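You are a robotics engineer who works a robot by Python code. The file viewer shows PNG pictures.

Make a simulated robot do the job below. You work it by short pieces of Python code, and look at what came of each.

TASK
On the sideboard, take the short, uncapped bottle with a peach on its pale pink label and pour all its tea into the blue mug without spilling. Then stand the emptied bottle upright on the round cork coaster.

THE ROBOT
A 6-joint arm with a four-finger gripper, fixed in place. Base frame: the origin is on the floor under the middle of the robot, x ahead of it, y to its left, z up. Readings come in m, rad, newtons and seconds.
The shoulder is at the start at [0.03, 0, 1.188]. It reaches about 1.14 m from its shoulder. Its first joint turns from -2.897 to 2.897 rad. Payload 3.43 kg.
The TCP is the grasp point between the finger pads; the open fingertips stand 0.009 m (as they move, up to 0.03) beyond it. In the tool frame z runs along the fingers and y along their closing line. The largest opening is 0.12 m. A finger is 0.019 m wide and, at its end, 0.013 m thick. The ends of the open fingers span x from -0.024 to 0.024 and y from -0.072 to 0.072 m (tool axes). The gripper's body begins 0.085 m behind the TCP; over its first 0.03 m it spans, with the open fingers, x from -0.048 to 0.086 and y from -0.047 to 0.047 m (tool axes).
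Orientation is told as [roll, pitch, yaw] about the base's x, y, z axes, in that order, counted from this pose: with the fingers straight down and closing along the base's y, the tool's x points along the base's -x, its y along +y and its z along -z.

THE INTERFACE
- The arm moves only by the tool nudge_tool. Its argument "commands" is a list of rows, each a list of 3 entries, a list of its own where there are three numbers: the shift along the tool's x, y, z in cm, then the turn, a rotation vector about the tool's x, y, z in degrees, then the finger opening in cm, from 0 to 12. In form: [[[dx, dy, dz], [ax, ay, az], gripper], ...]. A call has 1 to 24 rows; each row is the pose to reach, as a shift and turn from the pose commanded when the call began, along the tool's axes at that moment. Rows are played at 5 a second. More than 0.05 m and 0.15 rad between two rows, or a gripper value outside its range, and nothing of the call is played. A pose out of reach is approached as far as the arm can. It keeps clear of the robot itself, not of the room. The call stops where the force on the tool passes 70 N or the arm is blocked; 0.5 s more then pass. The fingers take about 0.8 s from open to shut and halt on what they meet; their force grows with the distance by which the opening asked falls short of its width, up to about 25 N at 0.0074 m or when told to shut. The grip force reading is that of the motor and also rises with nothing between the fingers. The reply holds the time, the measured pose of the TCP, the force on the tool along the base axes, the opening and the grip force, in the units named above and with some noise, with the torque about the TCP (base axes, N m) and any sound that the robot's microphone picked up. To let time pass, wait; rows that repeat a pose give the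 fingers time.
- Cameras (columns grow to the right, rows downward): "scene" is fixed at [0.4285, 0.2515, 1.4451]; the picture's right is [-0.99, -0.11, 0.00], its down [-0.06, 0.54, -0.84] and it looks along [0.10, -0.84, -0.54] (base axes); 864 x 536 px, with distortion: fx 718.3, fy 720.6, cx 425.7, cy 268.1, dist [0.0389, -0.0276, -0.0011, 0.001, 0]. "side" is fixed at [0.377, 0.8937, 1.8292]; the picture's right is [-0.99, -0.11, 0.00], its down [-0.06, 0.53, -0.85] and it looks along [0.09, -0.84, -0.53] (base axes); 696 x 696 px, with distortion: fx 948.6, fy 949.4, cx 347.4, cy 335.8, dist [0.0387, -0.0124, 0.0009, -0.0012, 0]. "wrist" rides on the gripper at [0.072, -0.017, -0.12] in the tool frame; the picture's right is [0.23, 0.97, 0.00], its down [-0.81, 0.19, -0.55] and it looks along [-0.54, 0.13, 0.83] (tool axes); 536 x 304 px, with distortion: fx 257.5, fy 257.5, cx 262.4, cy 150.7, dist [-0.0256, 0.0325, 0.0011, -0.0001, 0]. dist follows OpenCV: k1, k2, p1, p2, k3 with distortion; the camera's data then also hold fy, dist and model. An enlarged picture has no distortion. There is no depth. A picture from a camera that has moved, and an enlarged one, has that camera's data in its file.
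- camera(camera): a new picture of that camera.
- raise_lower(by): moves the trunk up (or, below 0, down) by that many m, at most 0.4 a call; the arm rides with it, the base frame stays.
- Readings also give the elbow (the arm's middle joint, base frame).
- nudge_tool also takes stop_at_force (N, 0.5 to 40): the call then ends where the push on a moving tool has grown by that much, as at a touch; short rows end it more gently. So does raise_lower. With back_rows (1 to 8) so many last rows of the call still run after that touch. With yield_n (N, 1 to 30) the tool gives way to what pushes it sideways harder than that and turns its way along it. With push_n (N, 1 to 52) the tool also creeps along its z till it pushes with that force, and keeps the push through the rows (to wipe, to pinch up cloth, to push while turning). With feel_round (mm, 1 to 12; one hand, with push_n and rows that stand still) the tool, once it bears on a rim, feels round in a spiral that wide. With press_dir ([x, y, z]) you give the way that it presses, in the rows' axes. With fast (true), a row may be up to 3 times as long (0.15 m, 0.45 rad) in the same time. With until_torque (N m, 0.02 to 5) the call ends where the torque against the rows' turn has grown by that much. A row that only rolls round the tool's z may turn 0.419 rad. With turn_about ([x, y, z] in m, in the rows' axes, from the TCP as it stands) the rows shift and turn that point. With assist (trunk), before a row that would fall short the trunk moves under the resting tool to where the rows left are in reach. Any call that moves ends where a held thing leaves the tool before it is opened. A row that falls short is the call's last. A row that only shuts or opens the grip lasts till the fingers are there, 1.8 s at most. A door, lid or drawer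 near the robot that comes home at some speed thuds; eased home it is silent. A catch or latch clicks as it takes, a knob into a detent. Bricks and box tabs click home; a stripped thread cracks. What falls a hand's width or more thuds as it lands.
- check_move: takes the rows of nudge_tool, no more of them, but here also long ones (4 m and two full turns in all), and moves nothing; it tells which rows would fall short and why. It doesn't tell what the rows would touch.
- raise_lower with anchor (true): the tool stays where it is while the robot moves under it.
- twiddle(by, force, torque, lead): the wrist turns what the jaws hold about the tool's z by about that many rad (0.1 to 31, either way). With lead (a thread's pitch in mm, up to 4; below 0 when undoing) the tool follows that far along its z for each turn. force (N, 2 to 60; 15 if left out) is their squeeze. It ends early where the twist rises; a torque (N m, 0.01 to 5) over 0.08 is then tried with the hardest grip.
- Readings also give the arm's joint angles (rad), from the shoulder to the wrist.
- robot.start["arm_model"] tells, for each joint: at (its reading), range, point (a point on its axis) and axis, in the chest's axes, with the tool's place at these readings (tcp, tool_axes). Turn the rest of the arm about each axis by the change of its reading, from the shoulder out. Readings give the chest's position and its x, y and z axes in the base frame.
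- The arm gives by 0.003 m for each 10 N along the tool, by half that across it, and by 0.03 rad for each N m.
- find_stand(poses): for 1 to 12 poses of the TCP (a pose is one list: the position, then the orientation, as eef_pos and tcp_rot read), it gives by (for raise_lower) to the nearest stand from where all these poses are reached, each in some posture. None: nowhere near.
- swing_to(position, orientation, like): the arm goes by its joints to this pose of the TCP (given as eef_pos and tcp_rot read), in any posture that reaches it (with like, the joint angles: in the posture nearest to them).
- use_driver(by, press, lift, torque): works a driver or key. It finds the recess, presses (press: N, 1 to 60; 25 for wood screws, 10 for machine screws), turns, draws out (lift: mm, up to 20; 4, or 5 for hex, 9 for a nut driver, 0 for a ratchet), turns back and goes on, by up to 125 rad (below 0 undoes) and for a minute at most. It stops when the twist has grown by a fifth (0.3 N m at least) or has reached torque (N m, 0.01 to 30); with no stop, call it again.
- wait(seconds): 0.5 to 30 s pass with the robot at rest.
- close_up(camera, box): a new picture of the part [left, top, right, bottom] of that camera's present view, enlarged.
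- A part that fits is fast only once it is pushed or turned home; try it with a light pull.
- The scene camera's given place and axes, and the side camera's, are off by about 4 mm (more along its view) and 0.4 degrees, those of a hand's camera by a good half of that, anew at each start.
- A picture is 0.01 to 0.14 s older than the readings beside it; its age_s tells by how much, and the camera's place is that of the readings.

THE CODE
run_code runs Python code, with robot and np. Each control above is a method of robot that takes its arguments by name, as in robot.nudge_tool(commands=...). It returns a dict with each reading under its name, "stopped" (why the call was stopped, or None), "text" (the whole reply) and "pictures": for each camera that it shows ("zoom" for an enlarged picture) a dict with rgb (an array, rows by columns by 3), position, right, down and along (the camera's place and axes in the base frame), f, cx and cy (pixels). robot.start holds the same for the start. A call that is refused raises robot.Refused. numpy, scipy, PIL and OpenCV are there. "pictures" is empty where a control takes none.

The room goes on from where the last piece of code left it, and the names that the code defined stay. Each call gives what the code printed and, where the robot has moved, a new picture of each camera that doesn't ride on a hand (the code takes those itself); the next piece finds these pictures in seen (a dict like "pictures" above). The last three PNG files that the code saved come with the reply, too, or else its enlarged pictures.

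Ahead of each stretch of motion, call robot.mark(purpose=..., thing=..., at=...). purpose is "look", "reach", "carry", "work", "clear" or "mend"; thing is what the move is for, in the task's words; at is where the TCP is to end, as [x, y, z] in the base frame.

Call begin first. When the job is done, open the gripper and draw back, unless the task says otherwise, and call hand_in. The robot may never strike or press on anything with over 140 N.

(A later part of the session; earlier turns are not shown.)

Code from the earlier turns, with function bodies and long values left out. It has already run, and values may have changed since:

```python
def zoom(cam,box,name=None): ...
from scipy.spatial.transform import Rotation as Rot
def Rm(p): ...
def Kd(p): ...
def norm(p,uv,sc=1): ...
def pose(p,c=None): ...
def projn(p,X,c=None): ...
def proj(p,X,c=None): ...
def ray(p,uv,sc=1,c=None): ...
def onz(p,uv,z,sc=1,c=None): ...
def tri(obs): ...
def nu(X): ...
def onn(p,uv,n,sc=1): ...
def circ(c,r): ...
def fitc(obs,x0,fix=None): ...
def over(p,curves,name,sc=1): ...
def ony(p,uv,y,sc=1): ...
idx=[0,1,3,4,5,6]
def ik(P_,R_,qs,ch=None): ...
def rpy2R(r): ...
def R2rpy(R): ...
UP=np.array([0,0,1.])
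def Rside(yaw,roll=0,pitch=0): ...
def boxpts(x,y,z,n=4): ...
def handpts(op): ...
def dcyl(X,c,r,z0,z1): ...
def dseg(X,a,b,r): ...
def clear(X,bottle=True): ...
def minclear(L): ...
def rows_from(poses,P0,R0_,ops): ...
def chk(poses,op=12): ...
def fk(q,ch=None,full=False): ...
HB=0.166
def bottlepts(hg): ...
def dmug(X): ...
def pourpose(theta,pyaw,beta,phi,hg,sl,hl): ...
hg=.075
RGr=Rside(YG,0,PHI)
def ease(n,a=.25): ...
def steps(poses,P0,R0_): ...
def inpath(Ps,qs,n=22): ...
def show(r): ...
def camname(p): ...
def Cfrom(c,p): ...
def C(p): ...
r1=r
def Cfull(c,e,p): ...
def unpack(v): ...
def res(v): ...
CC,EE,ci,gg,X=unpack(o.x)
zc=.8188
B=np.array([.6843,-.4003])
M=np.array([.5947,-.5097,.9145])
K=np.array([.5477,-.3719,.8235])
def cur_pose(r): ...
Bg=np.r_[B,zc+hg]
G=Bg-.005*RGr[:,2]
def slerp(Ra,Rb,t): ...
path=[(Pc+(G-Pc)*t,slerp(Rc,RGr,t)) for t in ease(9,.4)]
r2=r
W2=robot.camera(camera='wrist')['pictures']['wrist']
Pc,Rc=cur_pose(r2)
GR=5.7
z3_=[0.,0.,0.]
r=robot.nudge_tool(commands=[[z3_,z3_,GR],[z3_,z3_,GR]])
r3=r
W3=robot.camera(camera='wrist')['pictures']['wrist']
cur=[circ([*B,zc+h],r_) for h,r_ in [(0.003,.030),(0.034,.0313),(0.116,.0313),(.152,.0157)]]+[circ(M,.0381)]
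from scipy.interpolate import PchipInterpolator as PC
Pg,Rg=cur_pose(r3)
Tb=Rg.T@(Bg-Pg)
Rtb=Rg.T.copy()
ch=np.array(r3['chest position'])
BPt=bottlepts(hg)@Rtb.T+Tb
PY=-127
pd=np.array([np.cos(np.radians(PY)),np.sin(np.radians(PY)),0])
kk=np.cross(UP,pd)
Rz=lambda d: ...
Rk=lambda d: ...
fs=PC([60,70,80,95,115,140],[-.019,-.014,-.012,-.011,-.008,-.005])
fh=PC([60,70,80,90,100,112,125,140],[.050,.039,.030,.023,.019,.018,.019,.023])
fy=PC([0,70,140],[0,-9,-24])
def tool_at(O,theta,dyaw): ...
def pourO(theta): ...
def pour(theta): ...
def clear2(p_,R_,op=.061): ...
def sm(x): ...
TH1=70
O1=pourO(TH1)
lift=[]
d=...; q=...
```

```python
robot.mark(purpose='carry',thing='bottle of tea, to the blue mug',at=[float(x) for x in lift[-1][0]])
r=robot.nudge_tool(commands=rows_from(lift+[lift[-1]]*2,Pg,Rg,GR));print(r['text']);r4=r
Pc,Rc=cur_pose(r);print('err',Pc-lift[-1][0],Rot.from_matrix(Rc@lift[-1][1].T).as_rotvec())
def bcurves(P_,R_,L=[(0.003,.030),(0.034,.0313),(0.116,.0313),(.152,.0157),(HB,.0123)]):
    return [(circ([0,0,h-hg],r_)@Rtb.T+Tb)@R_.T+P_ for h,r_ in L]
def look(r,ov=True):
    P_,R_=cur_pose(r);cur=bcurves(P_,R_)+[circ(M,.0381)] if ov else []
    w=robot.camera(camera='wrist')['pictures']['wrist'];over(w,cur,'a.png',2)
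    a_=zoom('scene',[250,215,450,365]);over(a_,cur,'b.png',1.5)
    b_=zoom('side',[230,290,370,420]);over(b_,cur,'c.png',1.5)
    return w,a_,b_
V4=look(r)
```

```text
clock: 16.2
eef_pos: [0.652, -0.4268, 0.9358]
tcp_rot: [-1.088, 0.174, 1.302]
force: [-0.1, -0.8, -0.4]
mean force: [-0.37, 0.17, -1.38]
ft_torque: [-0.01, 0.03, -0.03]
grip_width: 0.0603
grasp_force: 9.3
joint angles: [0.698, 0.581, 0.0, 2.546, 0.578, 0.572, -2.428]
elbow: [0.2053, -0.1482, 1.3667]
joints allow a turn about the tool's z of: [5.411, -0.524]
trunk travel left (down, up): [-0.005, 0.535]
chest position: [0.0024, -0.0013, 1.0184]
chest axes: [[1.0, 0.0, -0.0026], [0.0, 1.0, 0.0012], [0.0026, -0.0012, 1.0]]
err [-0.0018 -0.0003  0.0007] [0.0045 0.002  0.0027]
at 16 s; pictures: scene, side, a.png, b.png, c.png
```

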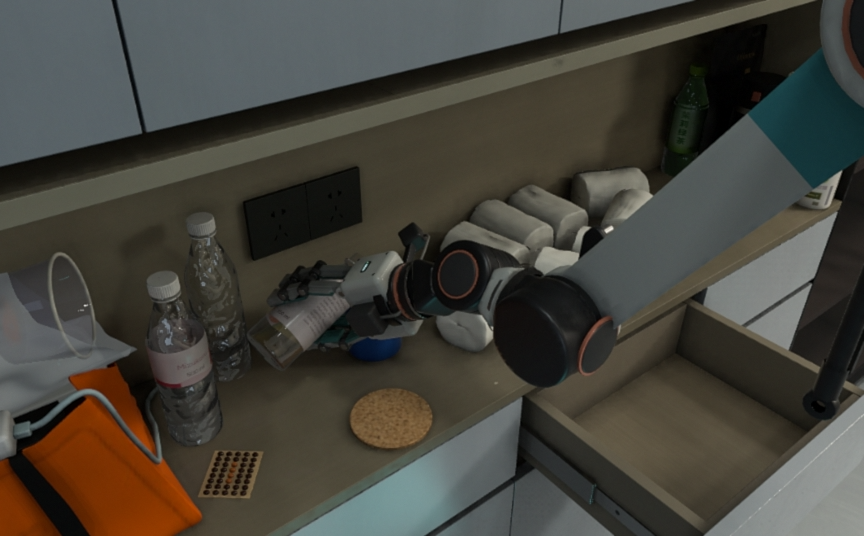

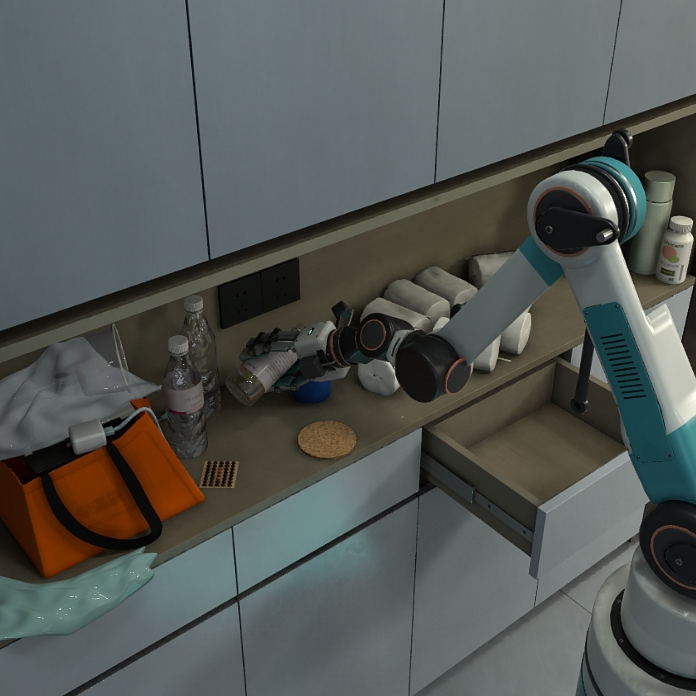

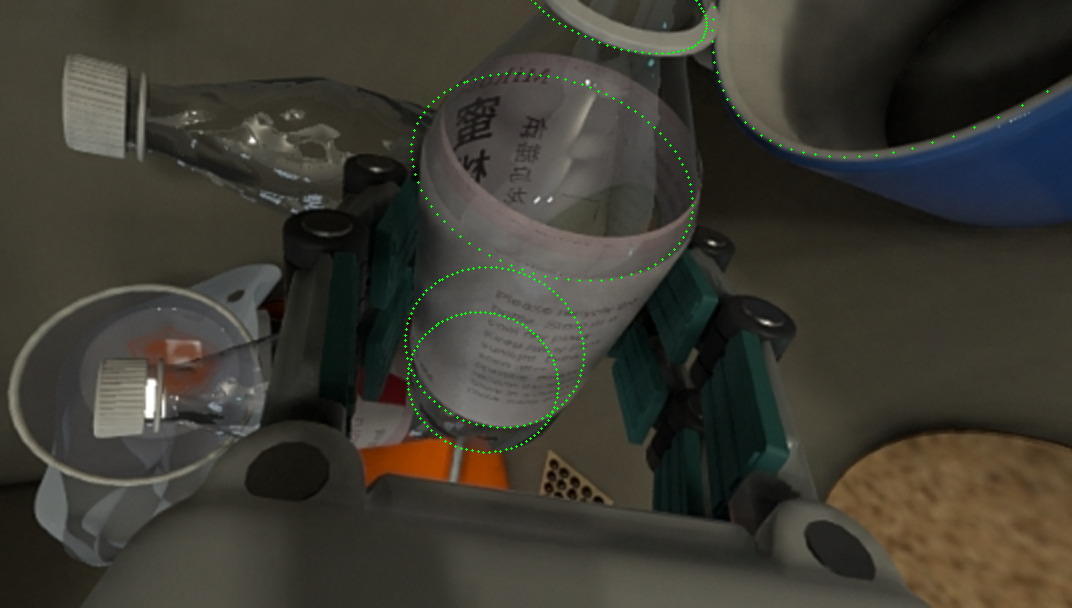

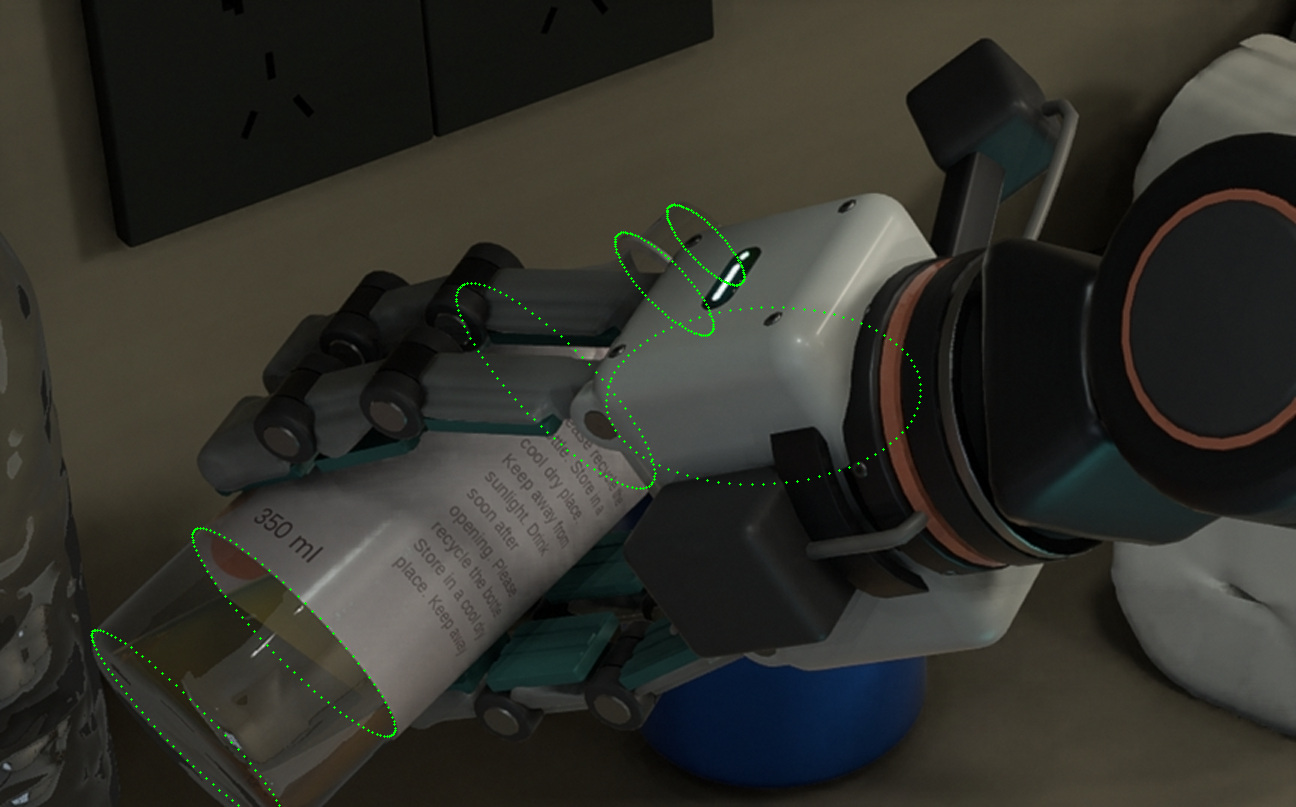

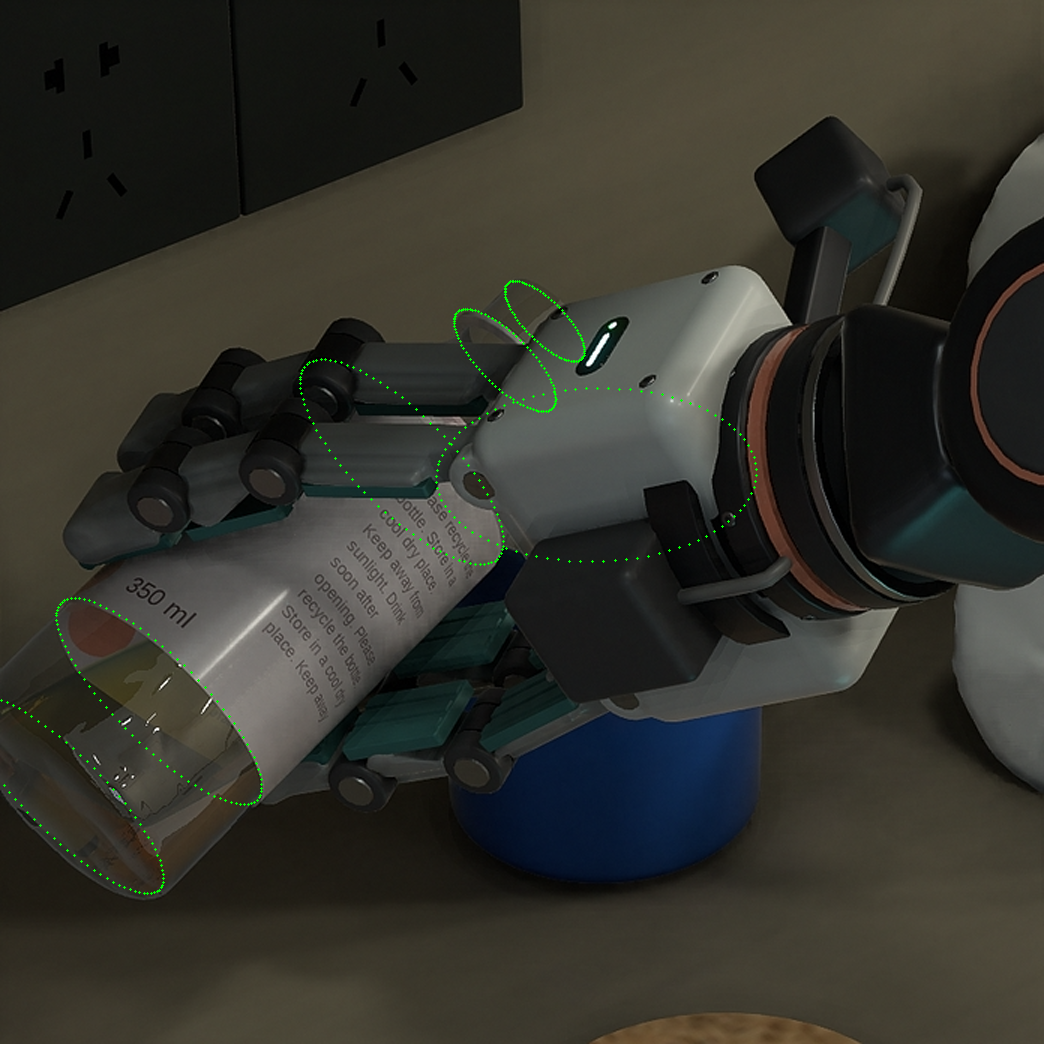

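```python
def play(path,r,op):
    Pc,Rc=cur_pose(r)
    return robot.nudge_tool(commands=rows_from(path,Pc,Rc,op))
ths=PC([0,1,4,7,24],[70,71.5,79,83.5,98])(np.arange(1,25));print(ths.round(1))
path=[pour(t) for t in ths]
robot.mark(purpose='work',thing='pour the tea into the blue mug',at=[float(x) for x in pour(138)[0]])
r=play(path,r4,GR);show(r);r5=r
Pc,Rc=cur_pose(r);print('err',Pc-path[-1][0],Rot.from_matrix(Rc@path[-1][1].T).as_rotvec())
V5=look(r,False)
```

```text
[71.5 73.8 76.6 79.  80.7 82.2 83.5 84.7 85.8 86.9 88.  89.1 90.1 91.2 92.1 93.  93.9 94.7 95.4 96.1 96.7 97.2 97.7 98. ]
{'stopped': None, 'clock': 21.8, 'eef_pos': [0.6522, -0.4301, 0.9576], 'tcp_rot': [-1.187, -0.309, 1.29], 'force': [-0.4, -0.3, -1.2], 'ft_torque': [-0.01, -0.03, 0.02], 'grip_width': 0.0603, 'grasp_force': 9.5, 'joint angles': [0.782, 0.6, 0.0, 2.527, 0.995, 0.71, -2.353], 'chest position': [0.0023, -0.0015, 1.0183]}
err [ 0.0013  0.0005 -0.0017] [-0.0024 -0.0028 -0.0064]
at 23 s; pictures: scene, side, a.png, b.png, c.png
```

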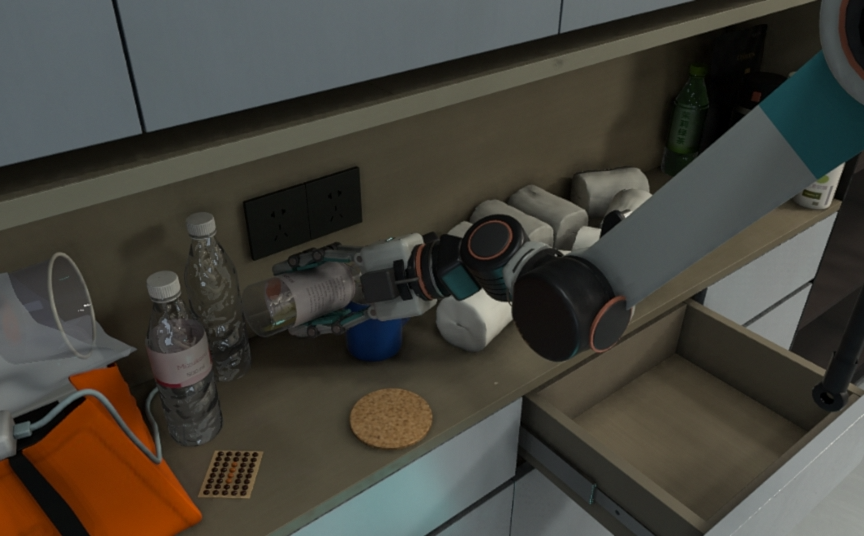

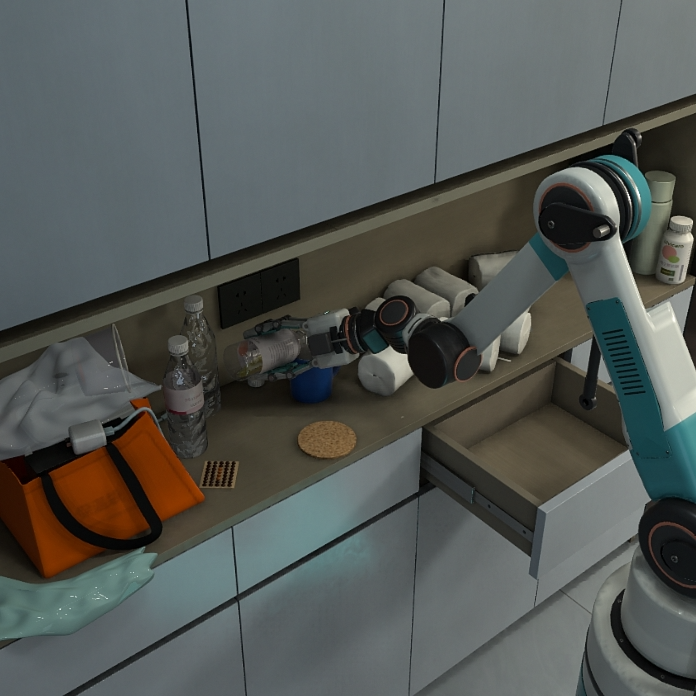

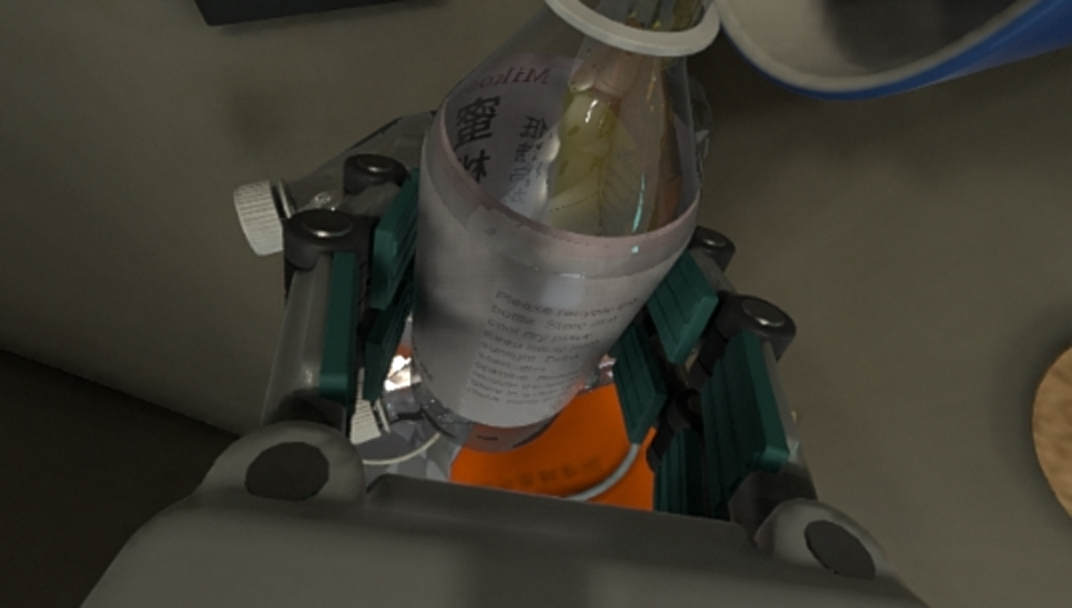

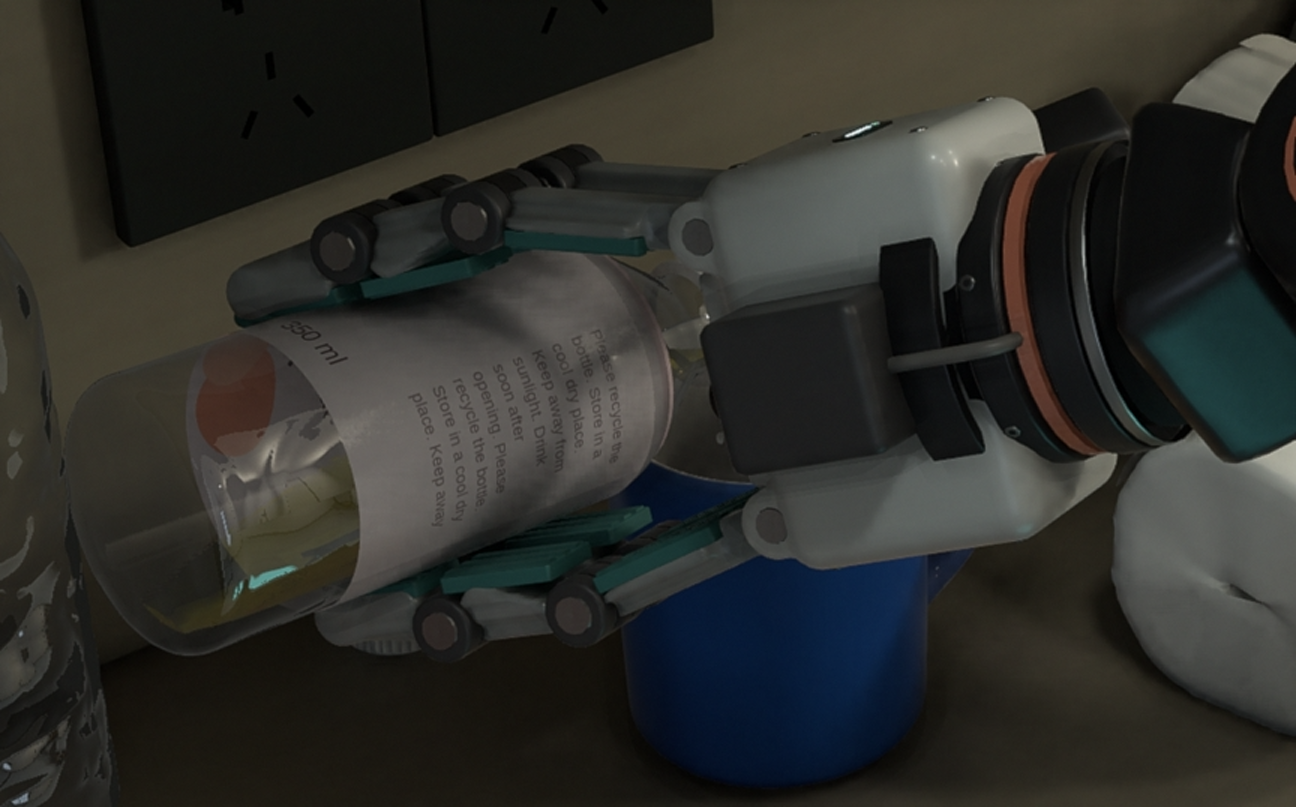

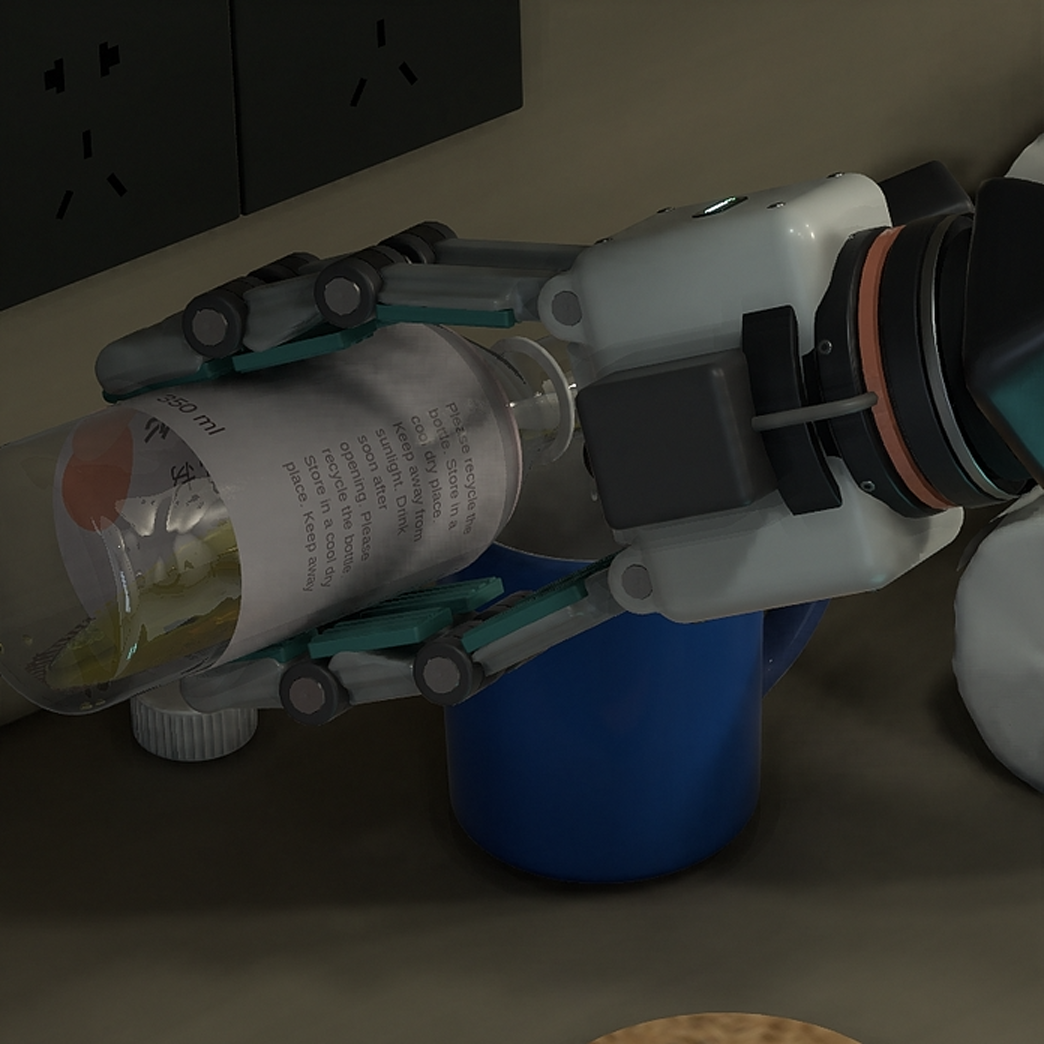

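```python
ths=PC([0,1,12,22,24],[98,98.5,106.5,118.5,120])(np.arange(1,25));print(ths.round(1))
path=[pour(t) for t in ths]
r=play(path,r5,GR);show(r);r6=r
Pc,Rc=cur_pose(r);print('err',Pc-path[-1][0],Rot.from_matrix(Rc@path[-1][1].T).as_rotvec())
V6=look(r,False)
```

```text
[ 98.5  99.1  99.7 100.3 101.  101.7 102.4 103.1 103.9 104.8 105.6 106.5 107.5 108.6 109.9 111.2 112.5 113.9 115.2 116.4 117.5 118.5 119.3 120. ]
{'stopped': None, 'clock': 30.8, 'eef_pos': [0.6387, -0.446, 0.9902], 'tcp_rot': [-1.271, -0.698, 1.369], 'force': [-0.1, -0.1, 0.3], 'ft_torque': [-0.01, -0.02, 0.01], 'grip_width': 0.0603, 'grasp_force': 9.1, 'joint angles': [0.874, 0.632, 0.0, 2.496, 1.279, 0.89, -2.236], 'chest position': [0.0022, -0.0017, 1.0183]}
err [-0.0007  0.      0.0012] [ 0.0026 -0.0007  0.0024]
at 32 s; pictures: scene, side, a.png, b.png, c.png
```

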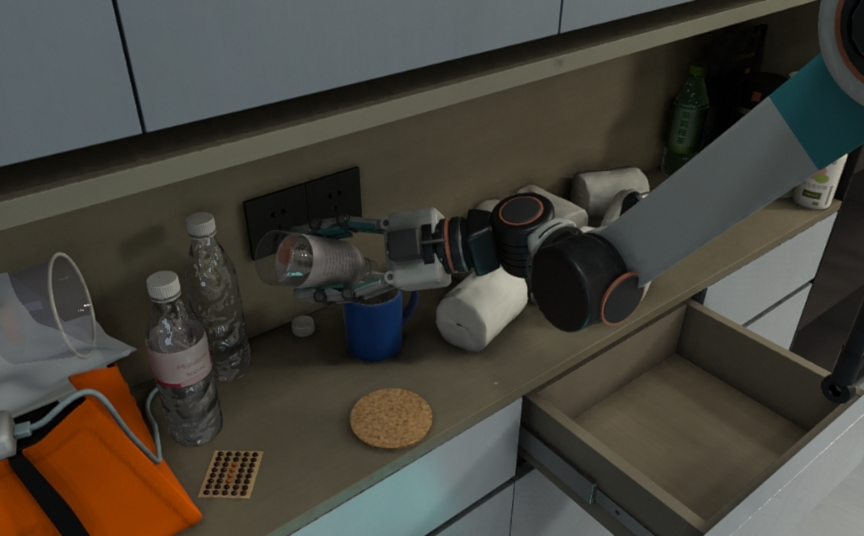

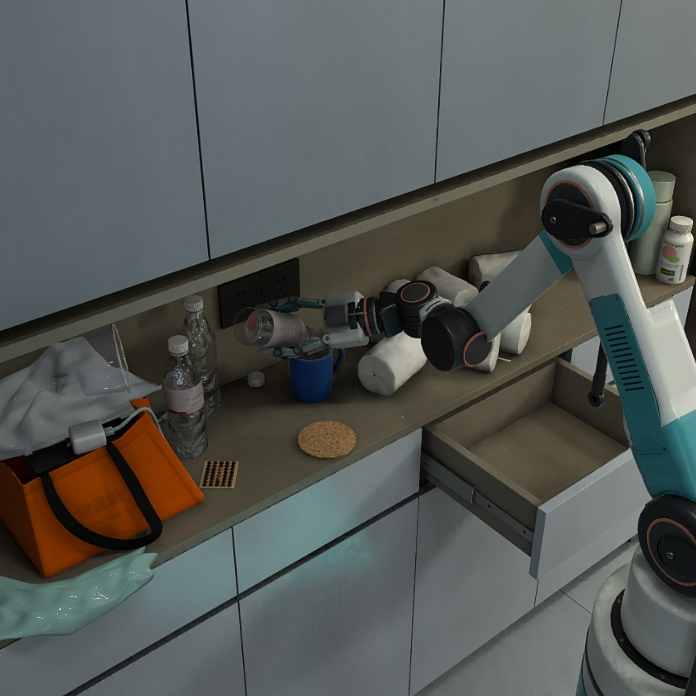

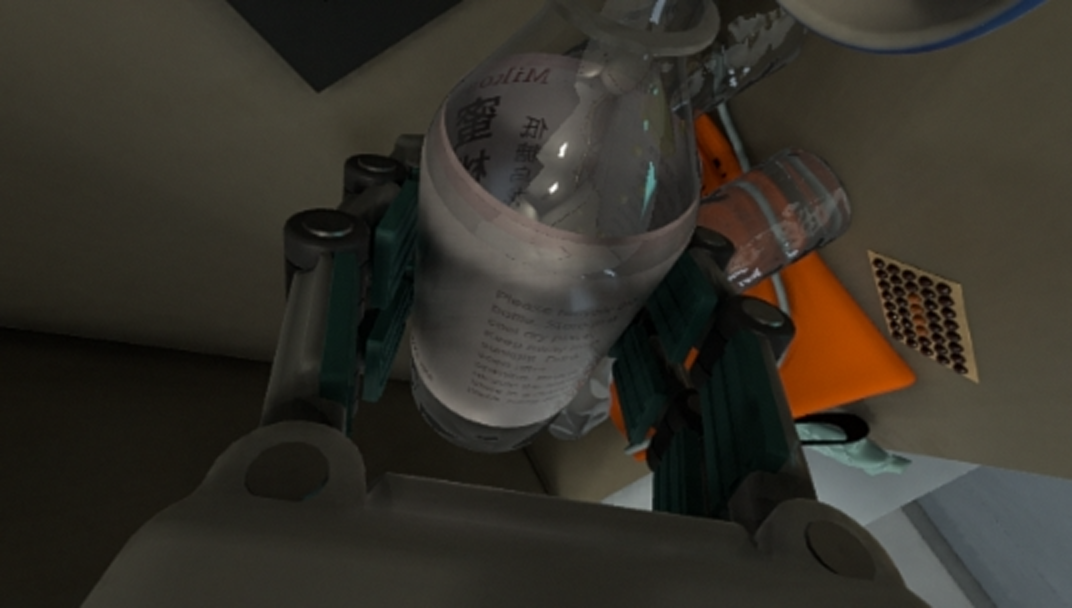

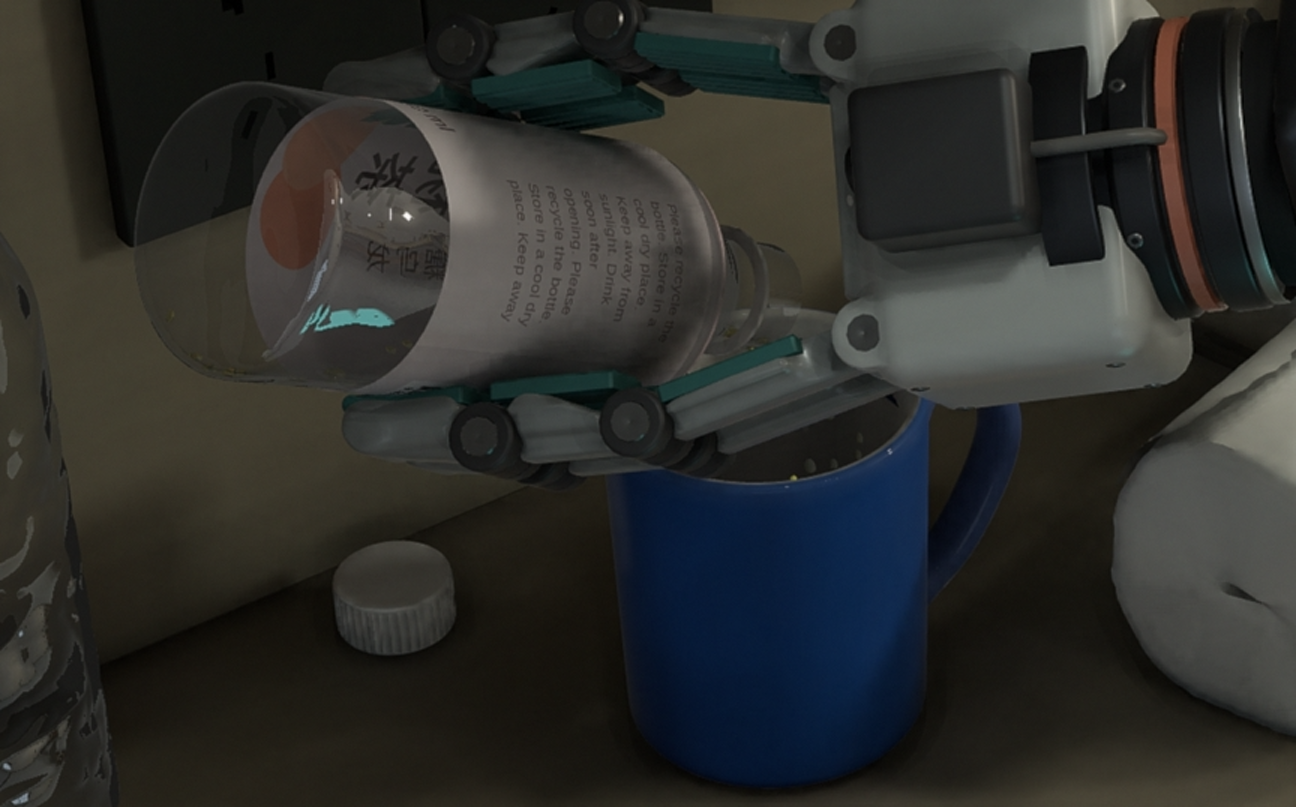

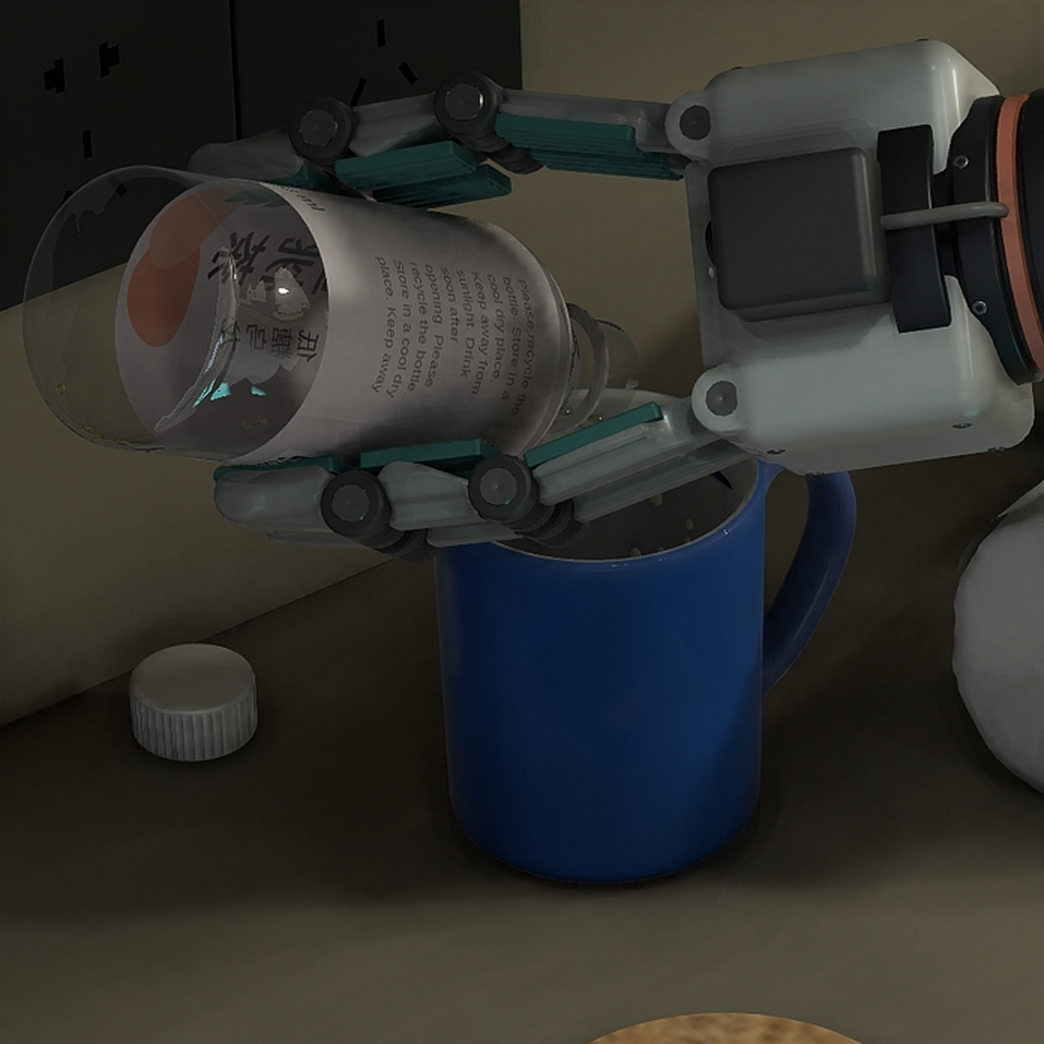

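```python
ths=list(120+18*ease(11,.35))+[138]*10
path=[pour(t) for t in ths]
r=play(path,r6,GR);print(r['text']);r7=r
Pc,Rc=cur_pose(r);print('err',Pc-path[-1][0],Rot.from_matrix(Rc@path[-1][1].T).as_rotvec())
w=robot.camera(camera='wrist')['pictures']['wrist']
a_=zoom('wrist',[190,0,400,150]);over(a_,[],'a.png',2)
a_=zoom('scene',[255,190,435,330]);over(a_,[],'b.png',1.5)
b_=zoom('side',[235,275,355,395]);over(b_,[],'c.png',1.5)
```

```text
clock: 38.8
eef_pos: [0.6257, -0.4631, 1.0125]
tcp_rot: [-1.426, -0.993, 1.533]
force: [0.3, -0.6, -0.4]
mean force: [-0.04, 0.03, -0.16]
ft_torque: [0.02, 0.01, -0.02]
grip_width: 0.0603
grasp_force: 8.4
joint angles: [0.939, 0.689, 0.0, 2.494, 1.482, 1.025, -2.096]
elbow: [0.1823, -0.2159, 1.3409]
joints allow a turn about the tool's z of: [5.061, -0.873]
trunk travel left (down, up): [-0.005, 0.535]
chest position: [0.0022, -0.0014, 1.0175]
chest axes: [[1.0, 0.0, -0.0023], [0.0, 1.0, 0.0018], [0.0023, -0.0018, 1.0]]
err [-0.      0.0014  0.0006] [-0.0049  0.0022 -0.0002]
at 39 s; pictures: scene, side, a.png, b.png, c.png
```

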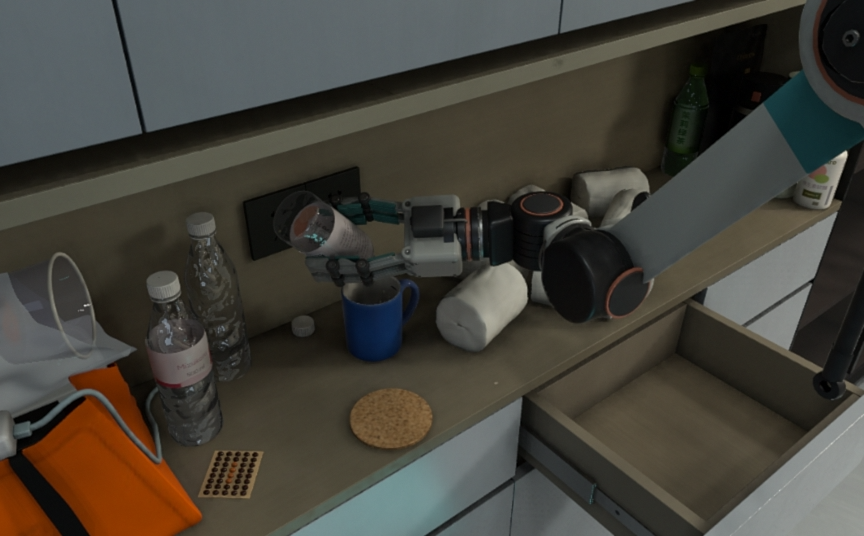

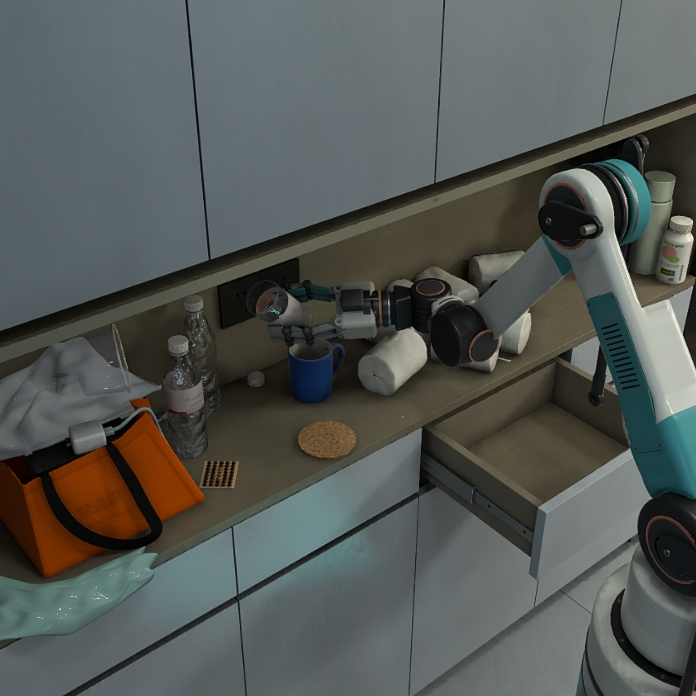

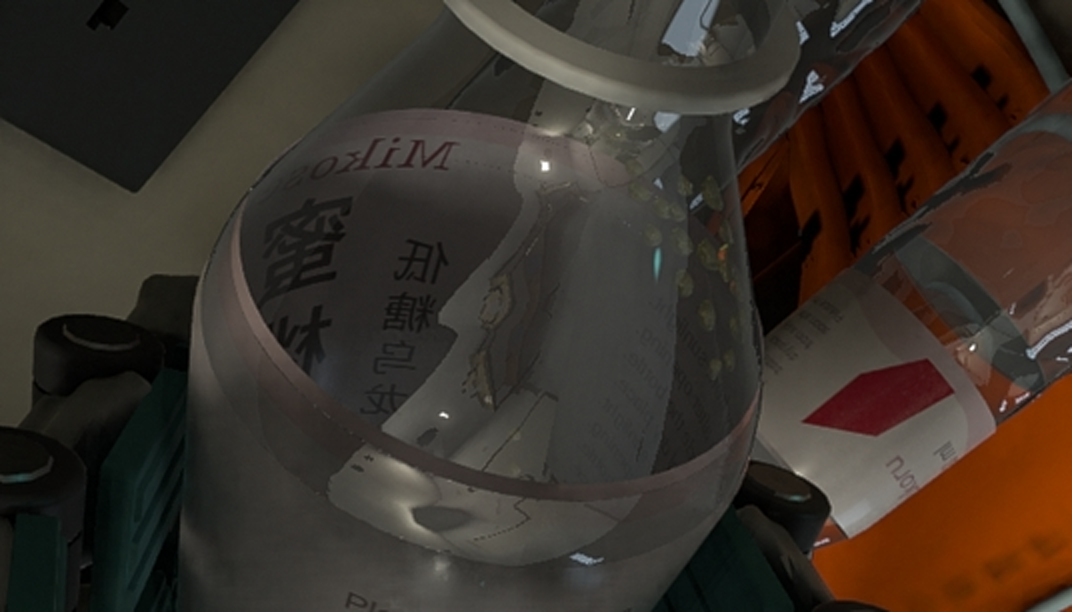

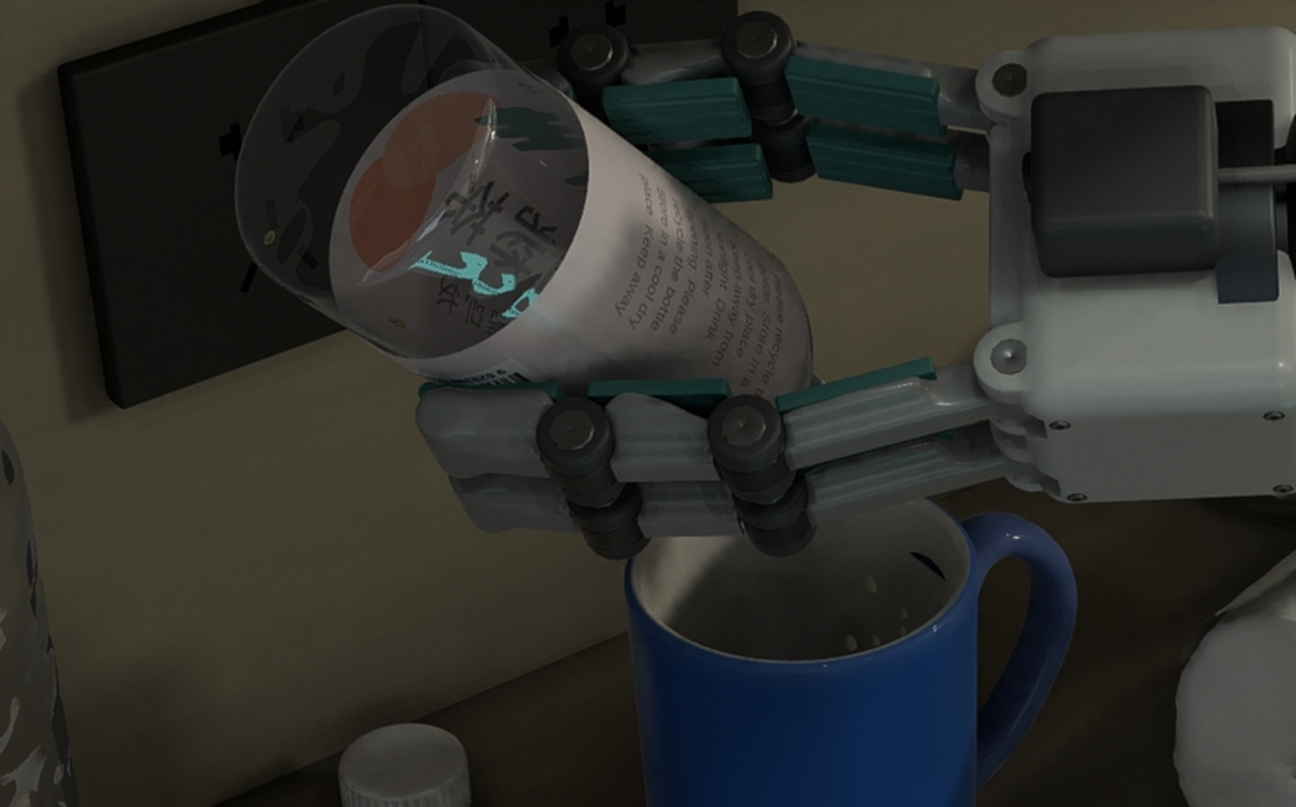

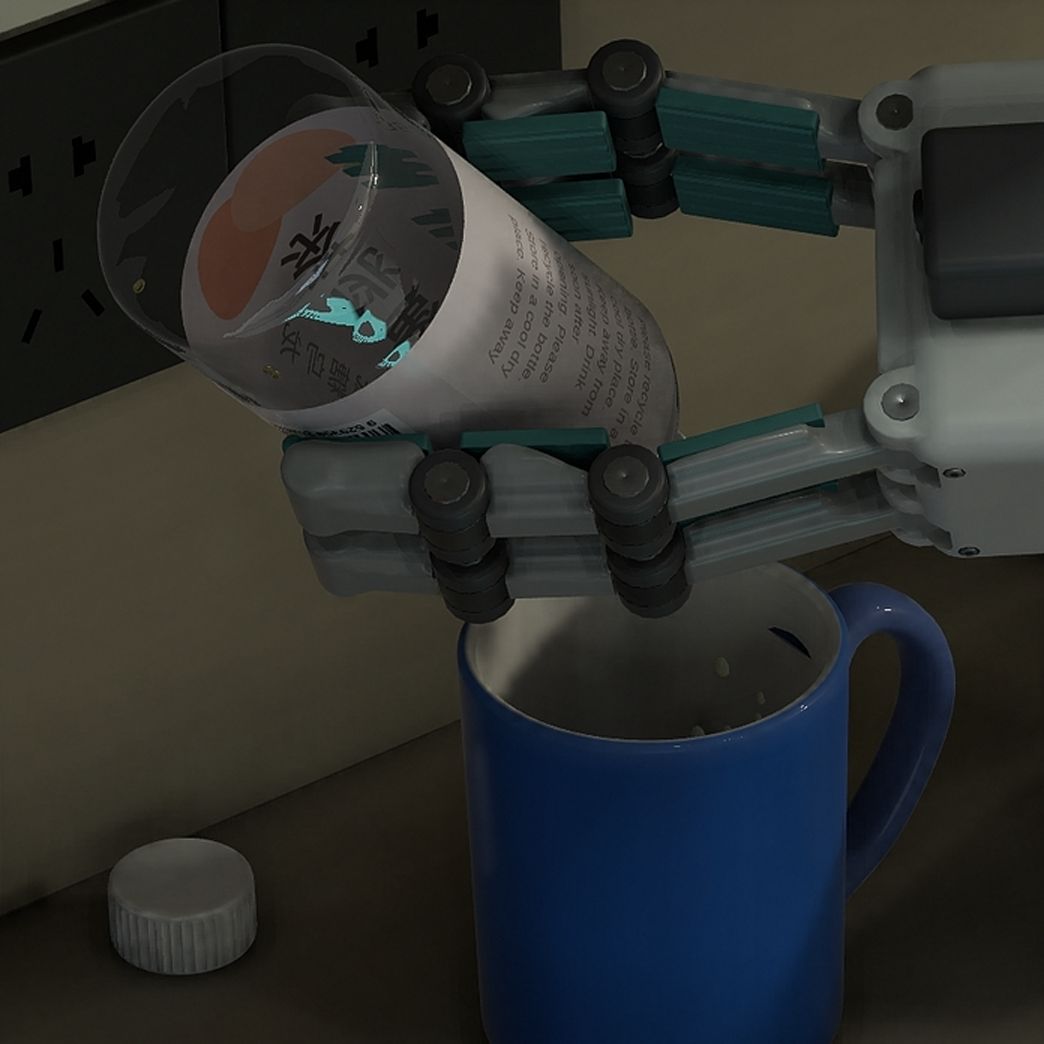

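```python
DY=-13
Ok=np.r_[K[:2],K[2]+hg];Oh=Ok+.010*UP
back=[];tt=ease(24,.22)
for t in tt:
    thv=138*(1-t)
    dy=-24+(DY+24)*t
    Oa=pourO(max(thv,80))+UP*.010*sm(t/.3)
    w_=sm((t-.33)/.67)
    O=Oa*(1-w_)+Oh*w_
    O[2]=Oa[2]+(Oh[2]-Oa[2])*sm((t-.55)/.45)
    back.append(tool_at(O,thv,dy))
Pc,Rc=cur_pose(r7);print(steps(back,Pc,Rc));q=np.array(r7['joint angles']);L=[]
place=tool_at(Ok-.003*UP,0,DY)
for p_,R_ in back+[place]:
    q,c=ik(p_,R_,q,ch);d=clear2(p_,R_);L.append(d)
    print(round(np.degrees(np.arccos(np.clip((R_@Rtb@UP)[2],-1,1)))),p_,q[idx].round(2),np.array(list(d.values())).round(3))
mc=minclear(L[:-1]);print(mc)
tx=robot.check_move(commands=rows_from(back[1::2]+[place],Pc,Rc,GR))['text'];print(tx)
assert 'every row' in tx and min(mc.values())>.01
robot.mark(purpose='carry',thing='emptied bottle, onto the round cork coaster',at=[float(x) for x in tool_at(Ok,0,DY)[0]])
r=play(back,r7,GR);show(r);r8=r
Pc,Rc=cur_pose(r);print('err',Pc-back[-1][0],Rot.from_matrix(Rc@back[-1][1].T).as_rotvec())
cur=bcurves(Pc,Rc)+[circ(M,.0381),circ(K,.05)]
w=robot.camera(camera='wrist')['pictures']['wrist'];over(w,cur,'a.png',2.5)
a_=zoom('scene',[300,265,500,460]);over(a_,cur,'b.png',1.5)
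b_=zoom('side',[260,330,400,470]);over(b_,cur,'c.png',1.5)
```

```text
(np.float64(0.014638171760198989), 0.11983509623261261)
137 [ 0.6266 -0.4633  1.0107] [ 0.94  0.7   2.49  1.46  1.03 -2.09] [0.044 0.035 0.117 0.091 0.11  0.114 0.034 0.092 0.06  0.117 0.095]
134 [ 0.6291 -0.46    1.0072] [ 0.93  0.68  2.48  1.42  1.02 -2.11] [0.045 0.038 0.113 0.086 0.103 0.117 0.033 0.085 0.056 0.116 0.096]
129 [ 0.6328 -0.4551  1.0022] [ 0.92  0.67  2.47  1.36  0.99 -2.14] [0.047 0.044 0.108 0.08  0.094 0.121 0.031 0.076 0.052 0.116 0.096]
123 [ 0.6372 -0.4493  0.9964] [ 0.89  0.64  2.46  1.28  0.96 -2.17] [0.05  0.053 0.103 0.071 0.083 0.125 0.029 0.067 0.048 0.117 0.098]
117 [ 0.6416 -0.4434  0.9899] [ 0.87  0.62  2.45  1.19  0.92 -2.2 ] [0.051 0.062 0.098 0.063 0.073 0.116 0.027 0.058 0.045 0.118 0.1  ]
110 [ 0.6456 -0.438   0.983 ] [ 0.84  0.59  2.44  1.08  0.88 -2.22] [0.048 0.072 0.095 0.057 0.066 0.108 0.025 0.05  0.044 0.119 0.103]
103 [ 0.649  -0.4334  0.9756] [ 0.81  0.58  2.43  0.98  0.83 -2.23] [0.046 0.081 0.093 0.052 0.062 0.1   0.023 0.045 0.044 0.116 0.105]
96 [ 0.6516 -0.43    0.9674] [ 0.78  0.56  2.43  0.86  0.79 -2.24] [0.043 0.09  0.088 0.048 0.062 0.092 0.021 0.041 0.044 0.111 0.107]
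89 [ 0.6528 -0.4277  0.9602] [ 0.75  0.55  2.43  0.74  0.76 -2.23] [0.04  0.1   0.083 0.046 0.065 0.086 0.019 0.039 0.044 0.108 0.109]
83 [ 0.6504 -0.4251  0.9541] [ 0.73  0.54  2.43  0.62  0.72 -2.22] [0.037 0.109 0.079 0.049 0.066 0.082 0.018 0.039 0.048 0.094 0.111]
76 [ 0.6446 -0.4218  0.9523] [ 0.7   0.51  2.43  0.48  0.7  -2.2 ] [0.034 0.114 0.078 0.055 0.057 0.081 0.021 0.043 0.054 0.084 0.113]
69 [ 0.6365 -0.4174  0.9524] [ 0.67  0.48  2.43  0.35  0.67 -2.18] [0.03  0.113 0.079 0.063 0.051 0.079 0.025 0.049 0.063 0.078 0.117]
62 [ 0.6266 -0.4121  0.9525] [ 0.65  0.46  2.44  0.2   0.66 -2.15] [0.027 0.109 0.082 0.074 0.053 0.078 0.031 0.058 0.074 0.071 0.117]
55 [ 0.6155 -0.4062  0.9511] [ 0.62  0.44  2.46  0.05  0.65 -2.11] [0.027 0.106 0.088 0.086 0.064 0.076 0.036 0.069 0.087 0.064 0.115]
48 [ 0.6037 -0.4     0.9474] [ 0.59  0.42  2.49 -0.1   0.65 -2.07] [0.03  0.103 0.095 0.098 0.075 0.073 0.04  0.082 0.101 0.055 0.113]
41 [ 0.5918 -0.3936  0.9419] [ 0.56  0.42  2.53 -0.24  0.65 -2.04] [0.037 0.095 0.104 0.11  0.09  0.068 0.044 0.097 0.115 0.046 0.111]
35 [ 0.5802 -0.3875  0.9354] [ 0.53  0.43  2.57 -0.39  0.66 -2.01] [0.045 0.089 0.114 0.122 0.106 0.064 0.05  0.112 0.129 0.036 0.109]
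28 [ 0.5695 -0.3818  0.9285] [ 0.5   0.44  2.62 -0.53  0.68 -1.98] [0.053 0.085 0.124 0.132 0.112 0.06  0.056 0.126 0.143 0.028 0.107]
21 [ 0.5603 -0.3768  0.9219] [ 0.47  0.46  2.68 -0.66  0.71 -1.97] [0.061 0.083 0.134 0.142 0.121 0.056 0.062 0.139 0.155 0.021 0.105]
14 [ 0.5532 -0.373   0.9164] [ 0.44  0.49  2.73 -0.77  0.73 -1.96] [0.068 0.083 0.142 0.149 0.131 0.055 0.068 0.15  0.165 0.016 0.102]
8 [ 0.5488 -0.3706  0.9128] [ 0.42  0.52  2.77 -0.87  0.76 -1.97] [0.072 0.084 0.147 0.154 0.141 0.055 0.072 0.159 0.172 0.014 0.1  ]
4 [ 0.5469 -0.3694  0.9111] [ 0.4   0.55  2.8  -0.94  0.78 -1.98] [0.074 0.084 0.148 0.156 0.148 0.057 0.074 0.164 0.175 0.013 0.097]
1 [ 0.5464 -0.3691  0.9106] [ 0.4   0.56  2.81 -0.98  0.79 -1.99] [0.075 0.085 0.148 0.156 0.153 0.059 0.074 0.167 0.177 0.014 0.095]
0 [ 0.5464 -0.369   0.9105] [ 0.39  0.57  2.82 -0.99  0.79 -2.  ] [0.075 0.085 0.148 0.156 0.155 0.059 0.074 0.168 0.178 0.015 0.094]
0 [ 0.5464 -0.369   0.8975] [ 0.39  0.61  2.85 -0.99  0.79 -2.  ] [0.074 0.081 0.148 0.156 0.167 0.046 0.074 0.168 0.178 0.002 0.094]
{'h_mug': 0.027, 'h_roll': 0.035, 'h_miz': 0.078, 'h_tall': 0.046, 'h_cab': 0.051, 'h_counter': 0.055, 'b_mug': 0.018, 'b_miz': 0.039, 'b_tall': 0.044, 'b_counter': 0.013, 'b_roll': 0.094}
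every row is in reach
{'stopped': None, 'clock': 43.9, 'eef_pos': [0.5463, -0.3697, 0.911], 'tcp_rot': [-0.007, 1.167, 2.039], 'force': [-0.3, 0.4, 0.0], 'ft_torque': [0.03, -0.02, -0.01], 'grip_width': 0.0603, 'grasp_force': 9.8, 'joint angles': [0.391, 0.559, 0.0, 2.808, -0.99, 0.794, -1.997], 'chest position': [0.0023, 0.0008, 1.0179]}
err [-0.0001 -0.0007  0.0005] [0.0043 0.0026 0.001 ]
at 44 s; pictures: scene, side, a.png, b.png, c.png
```

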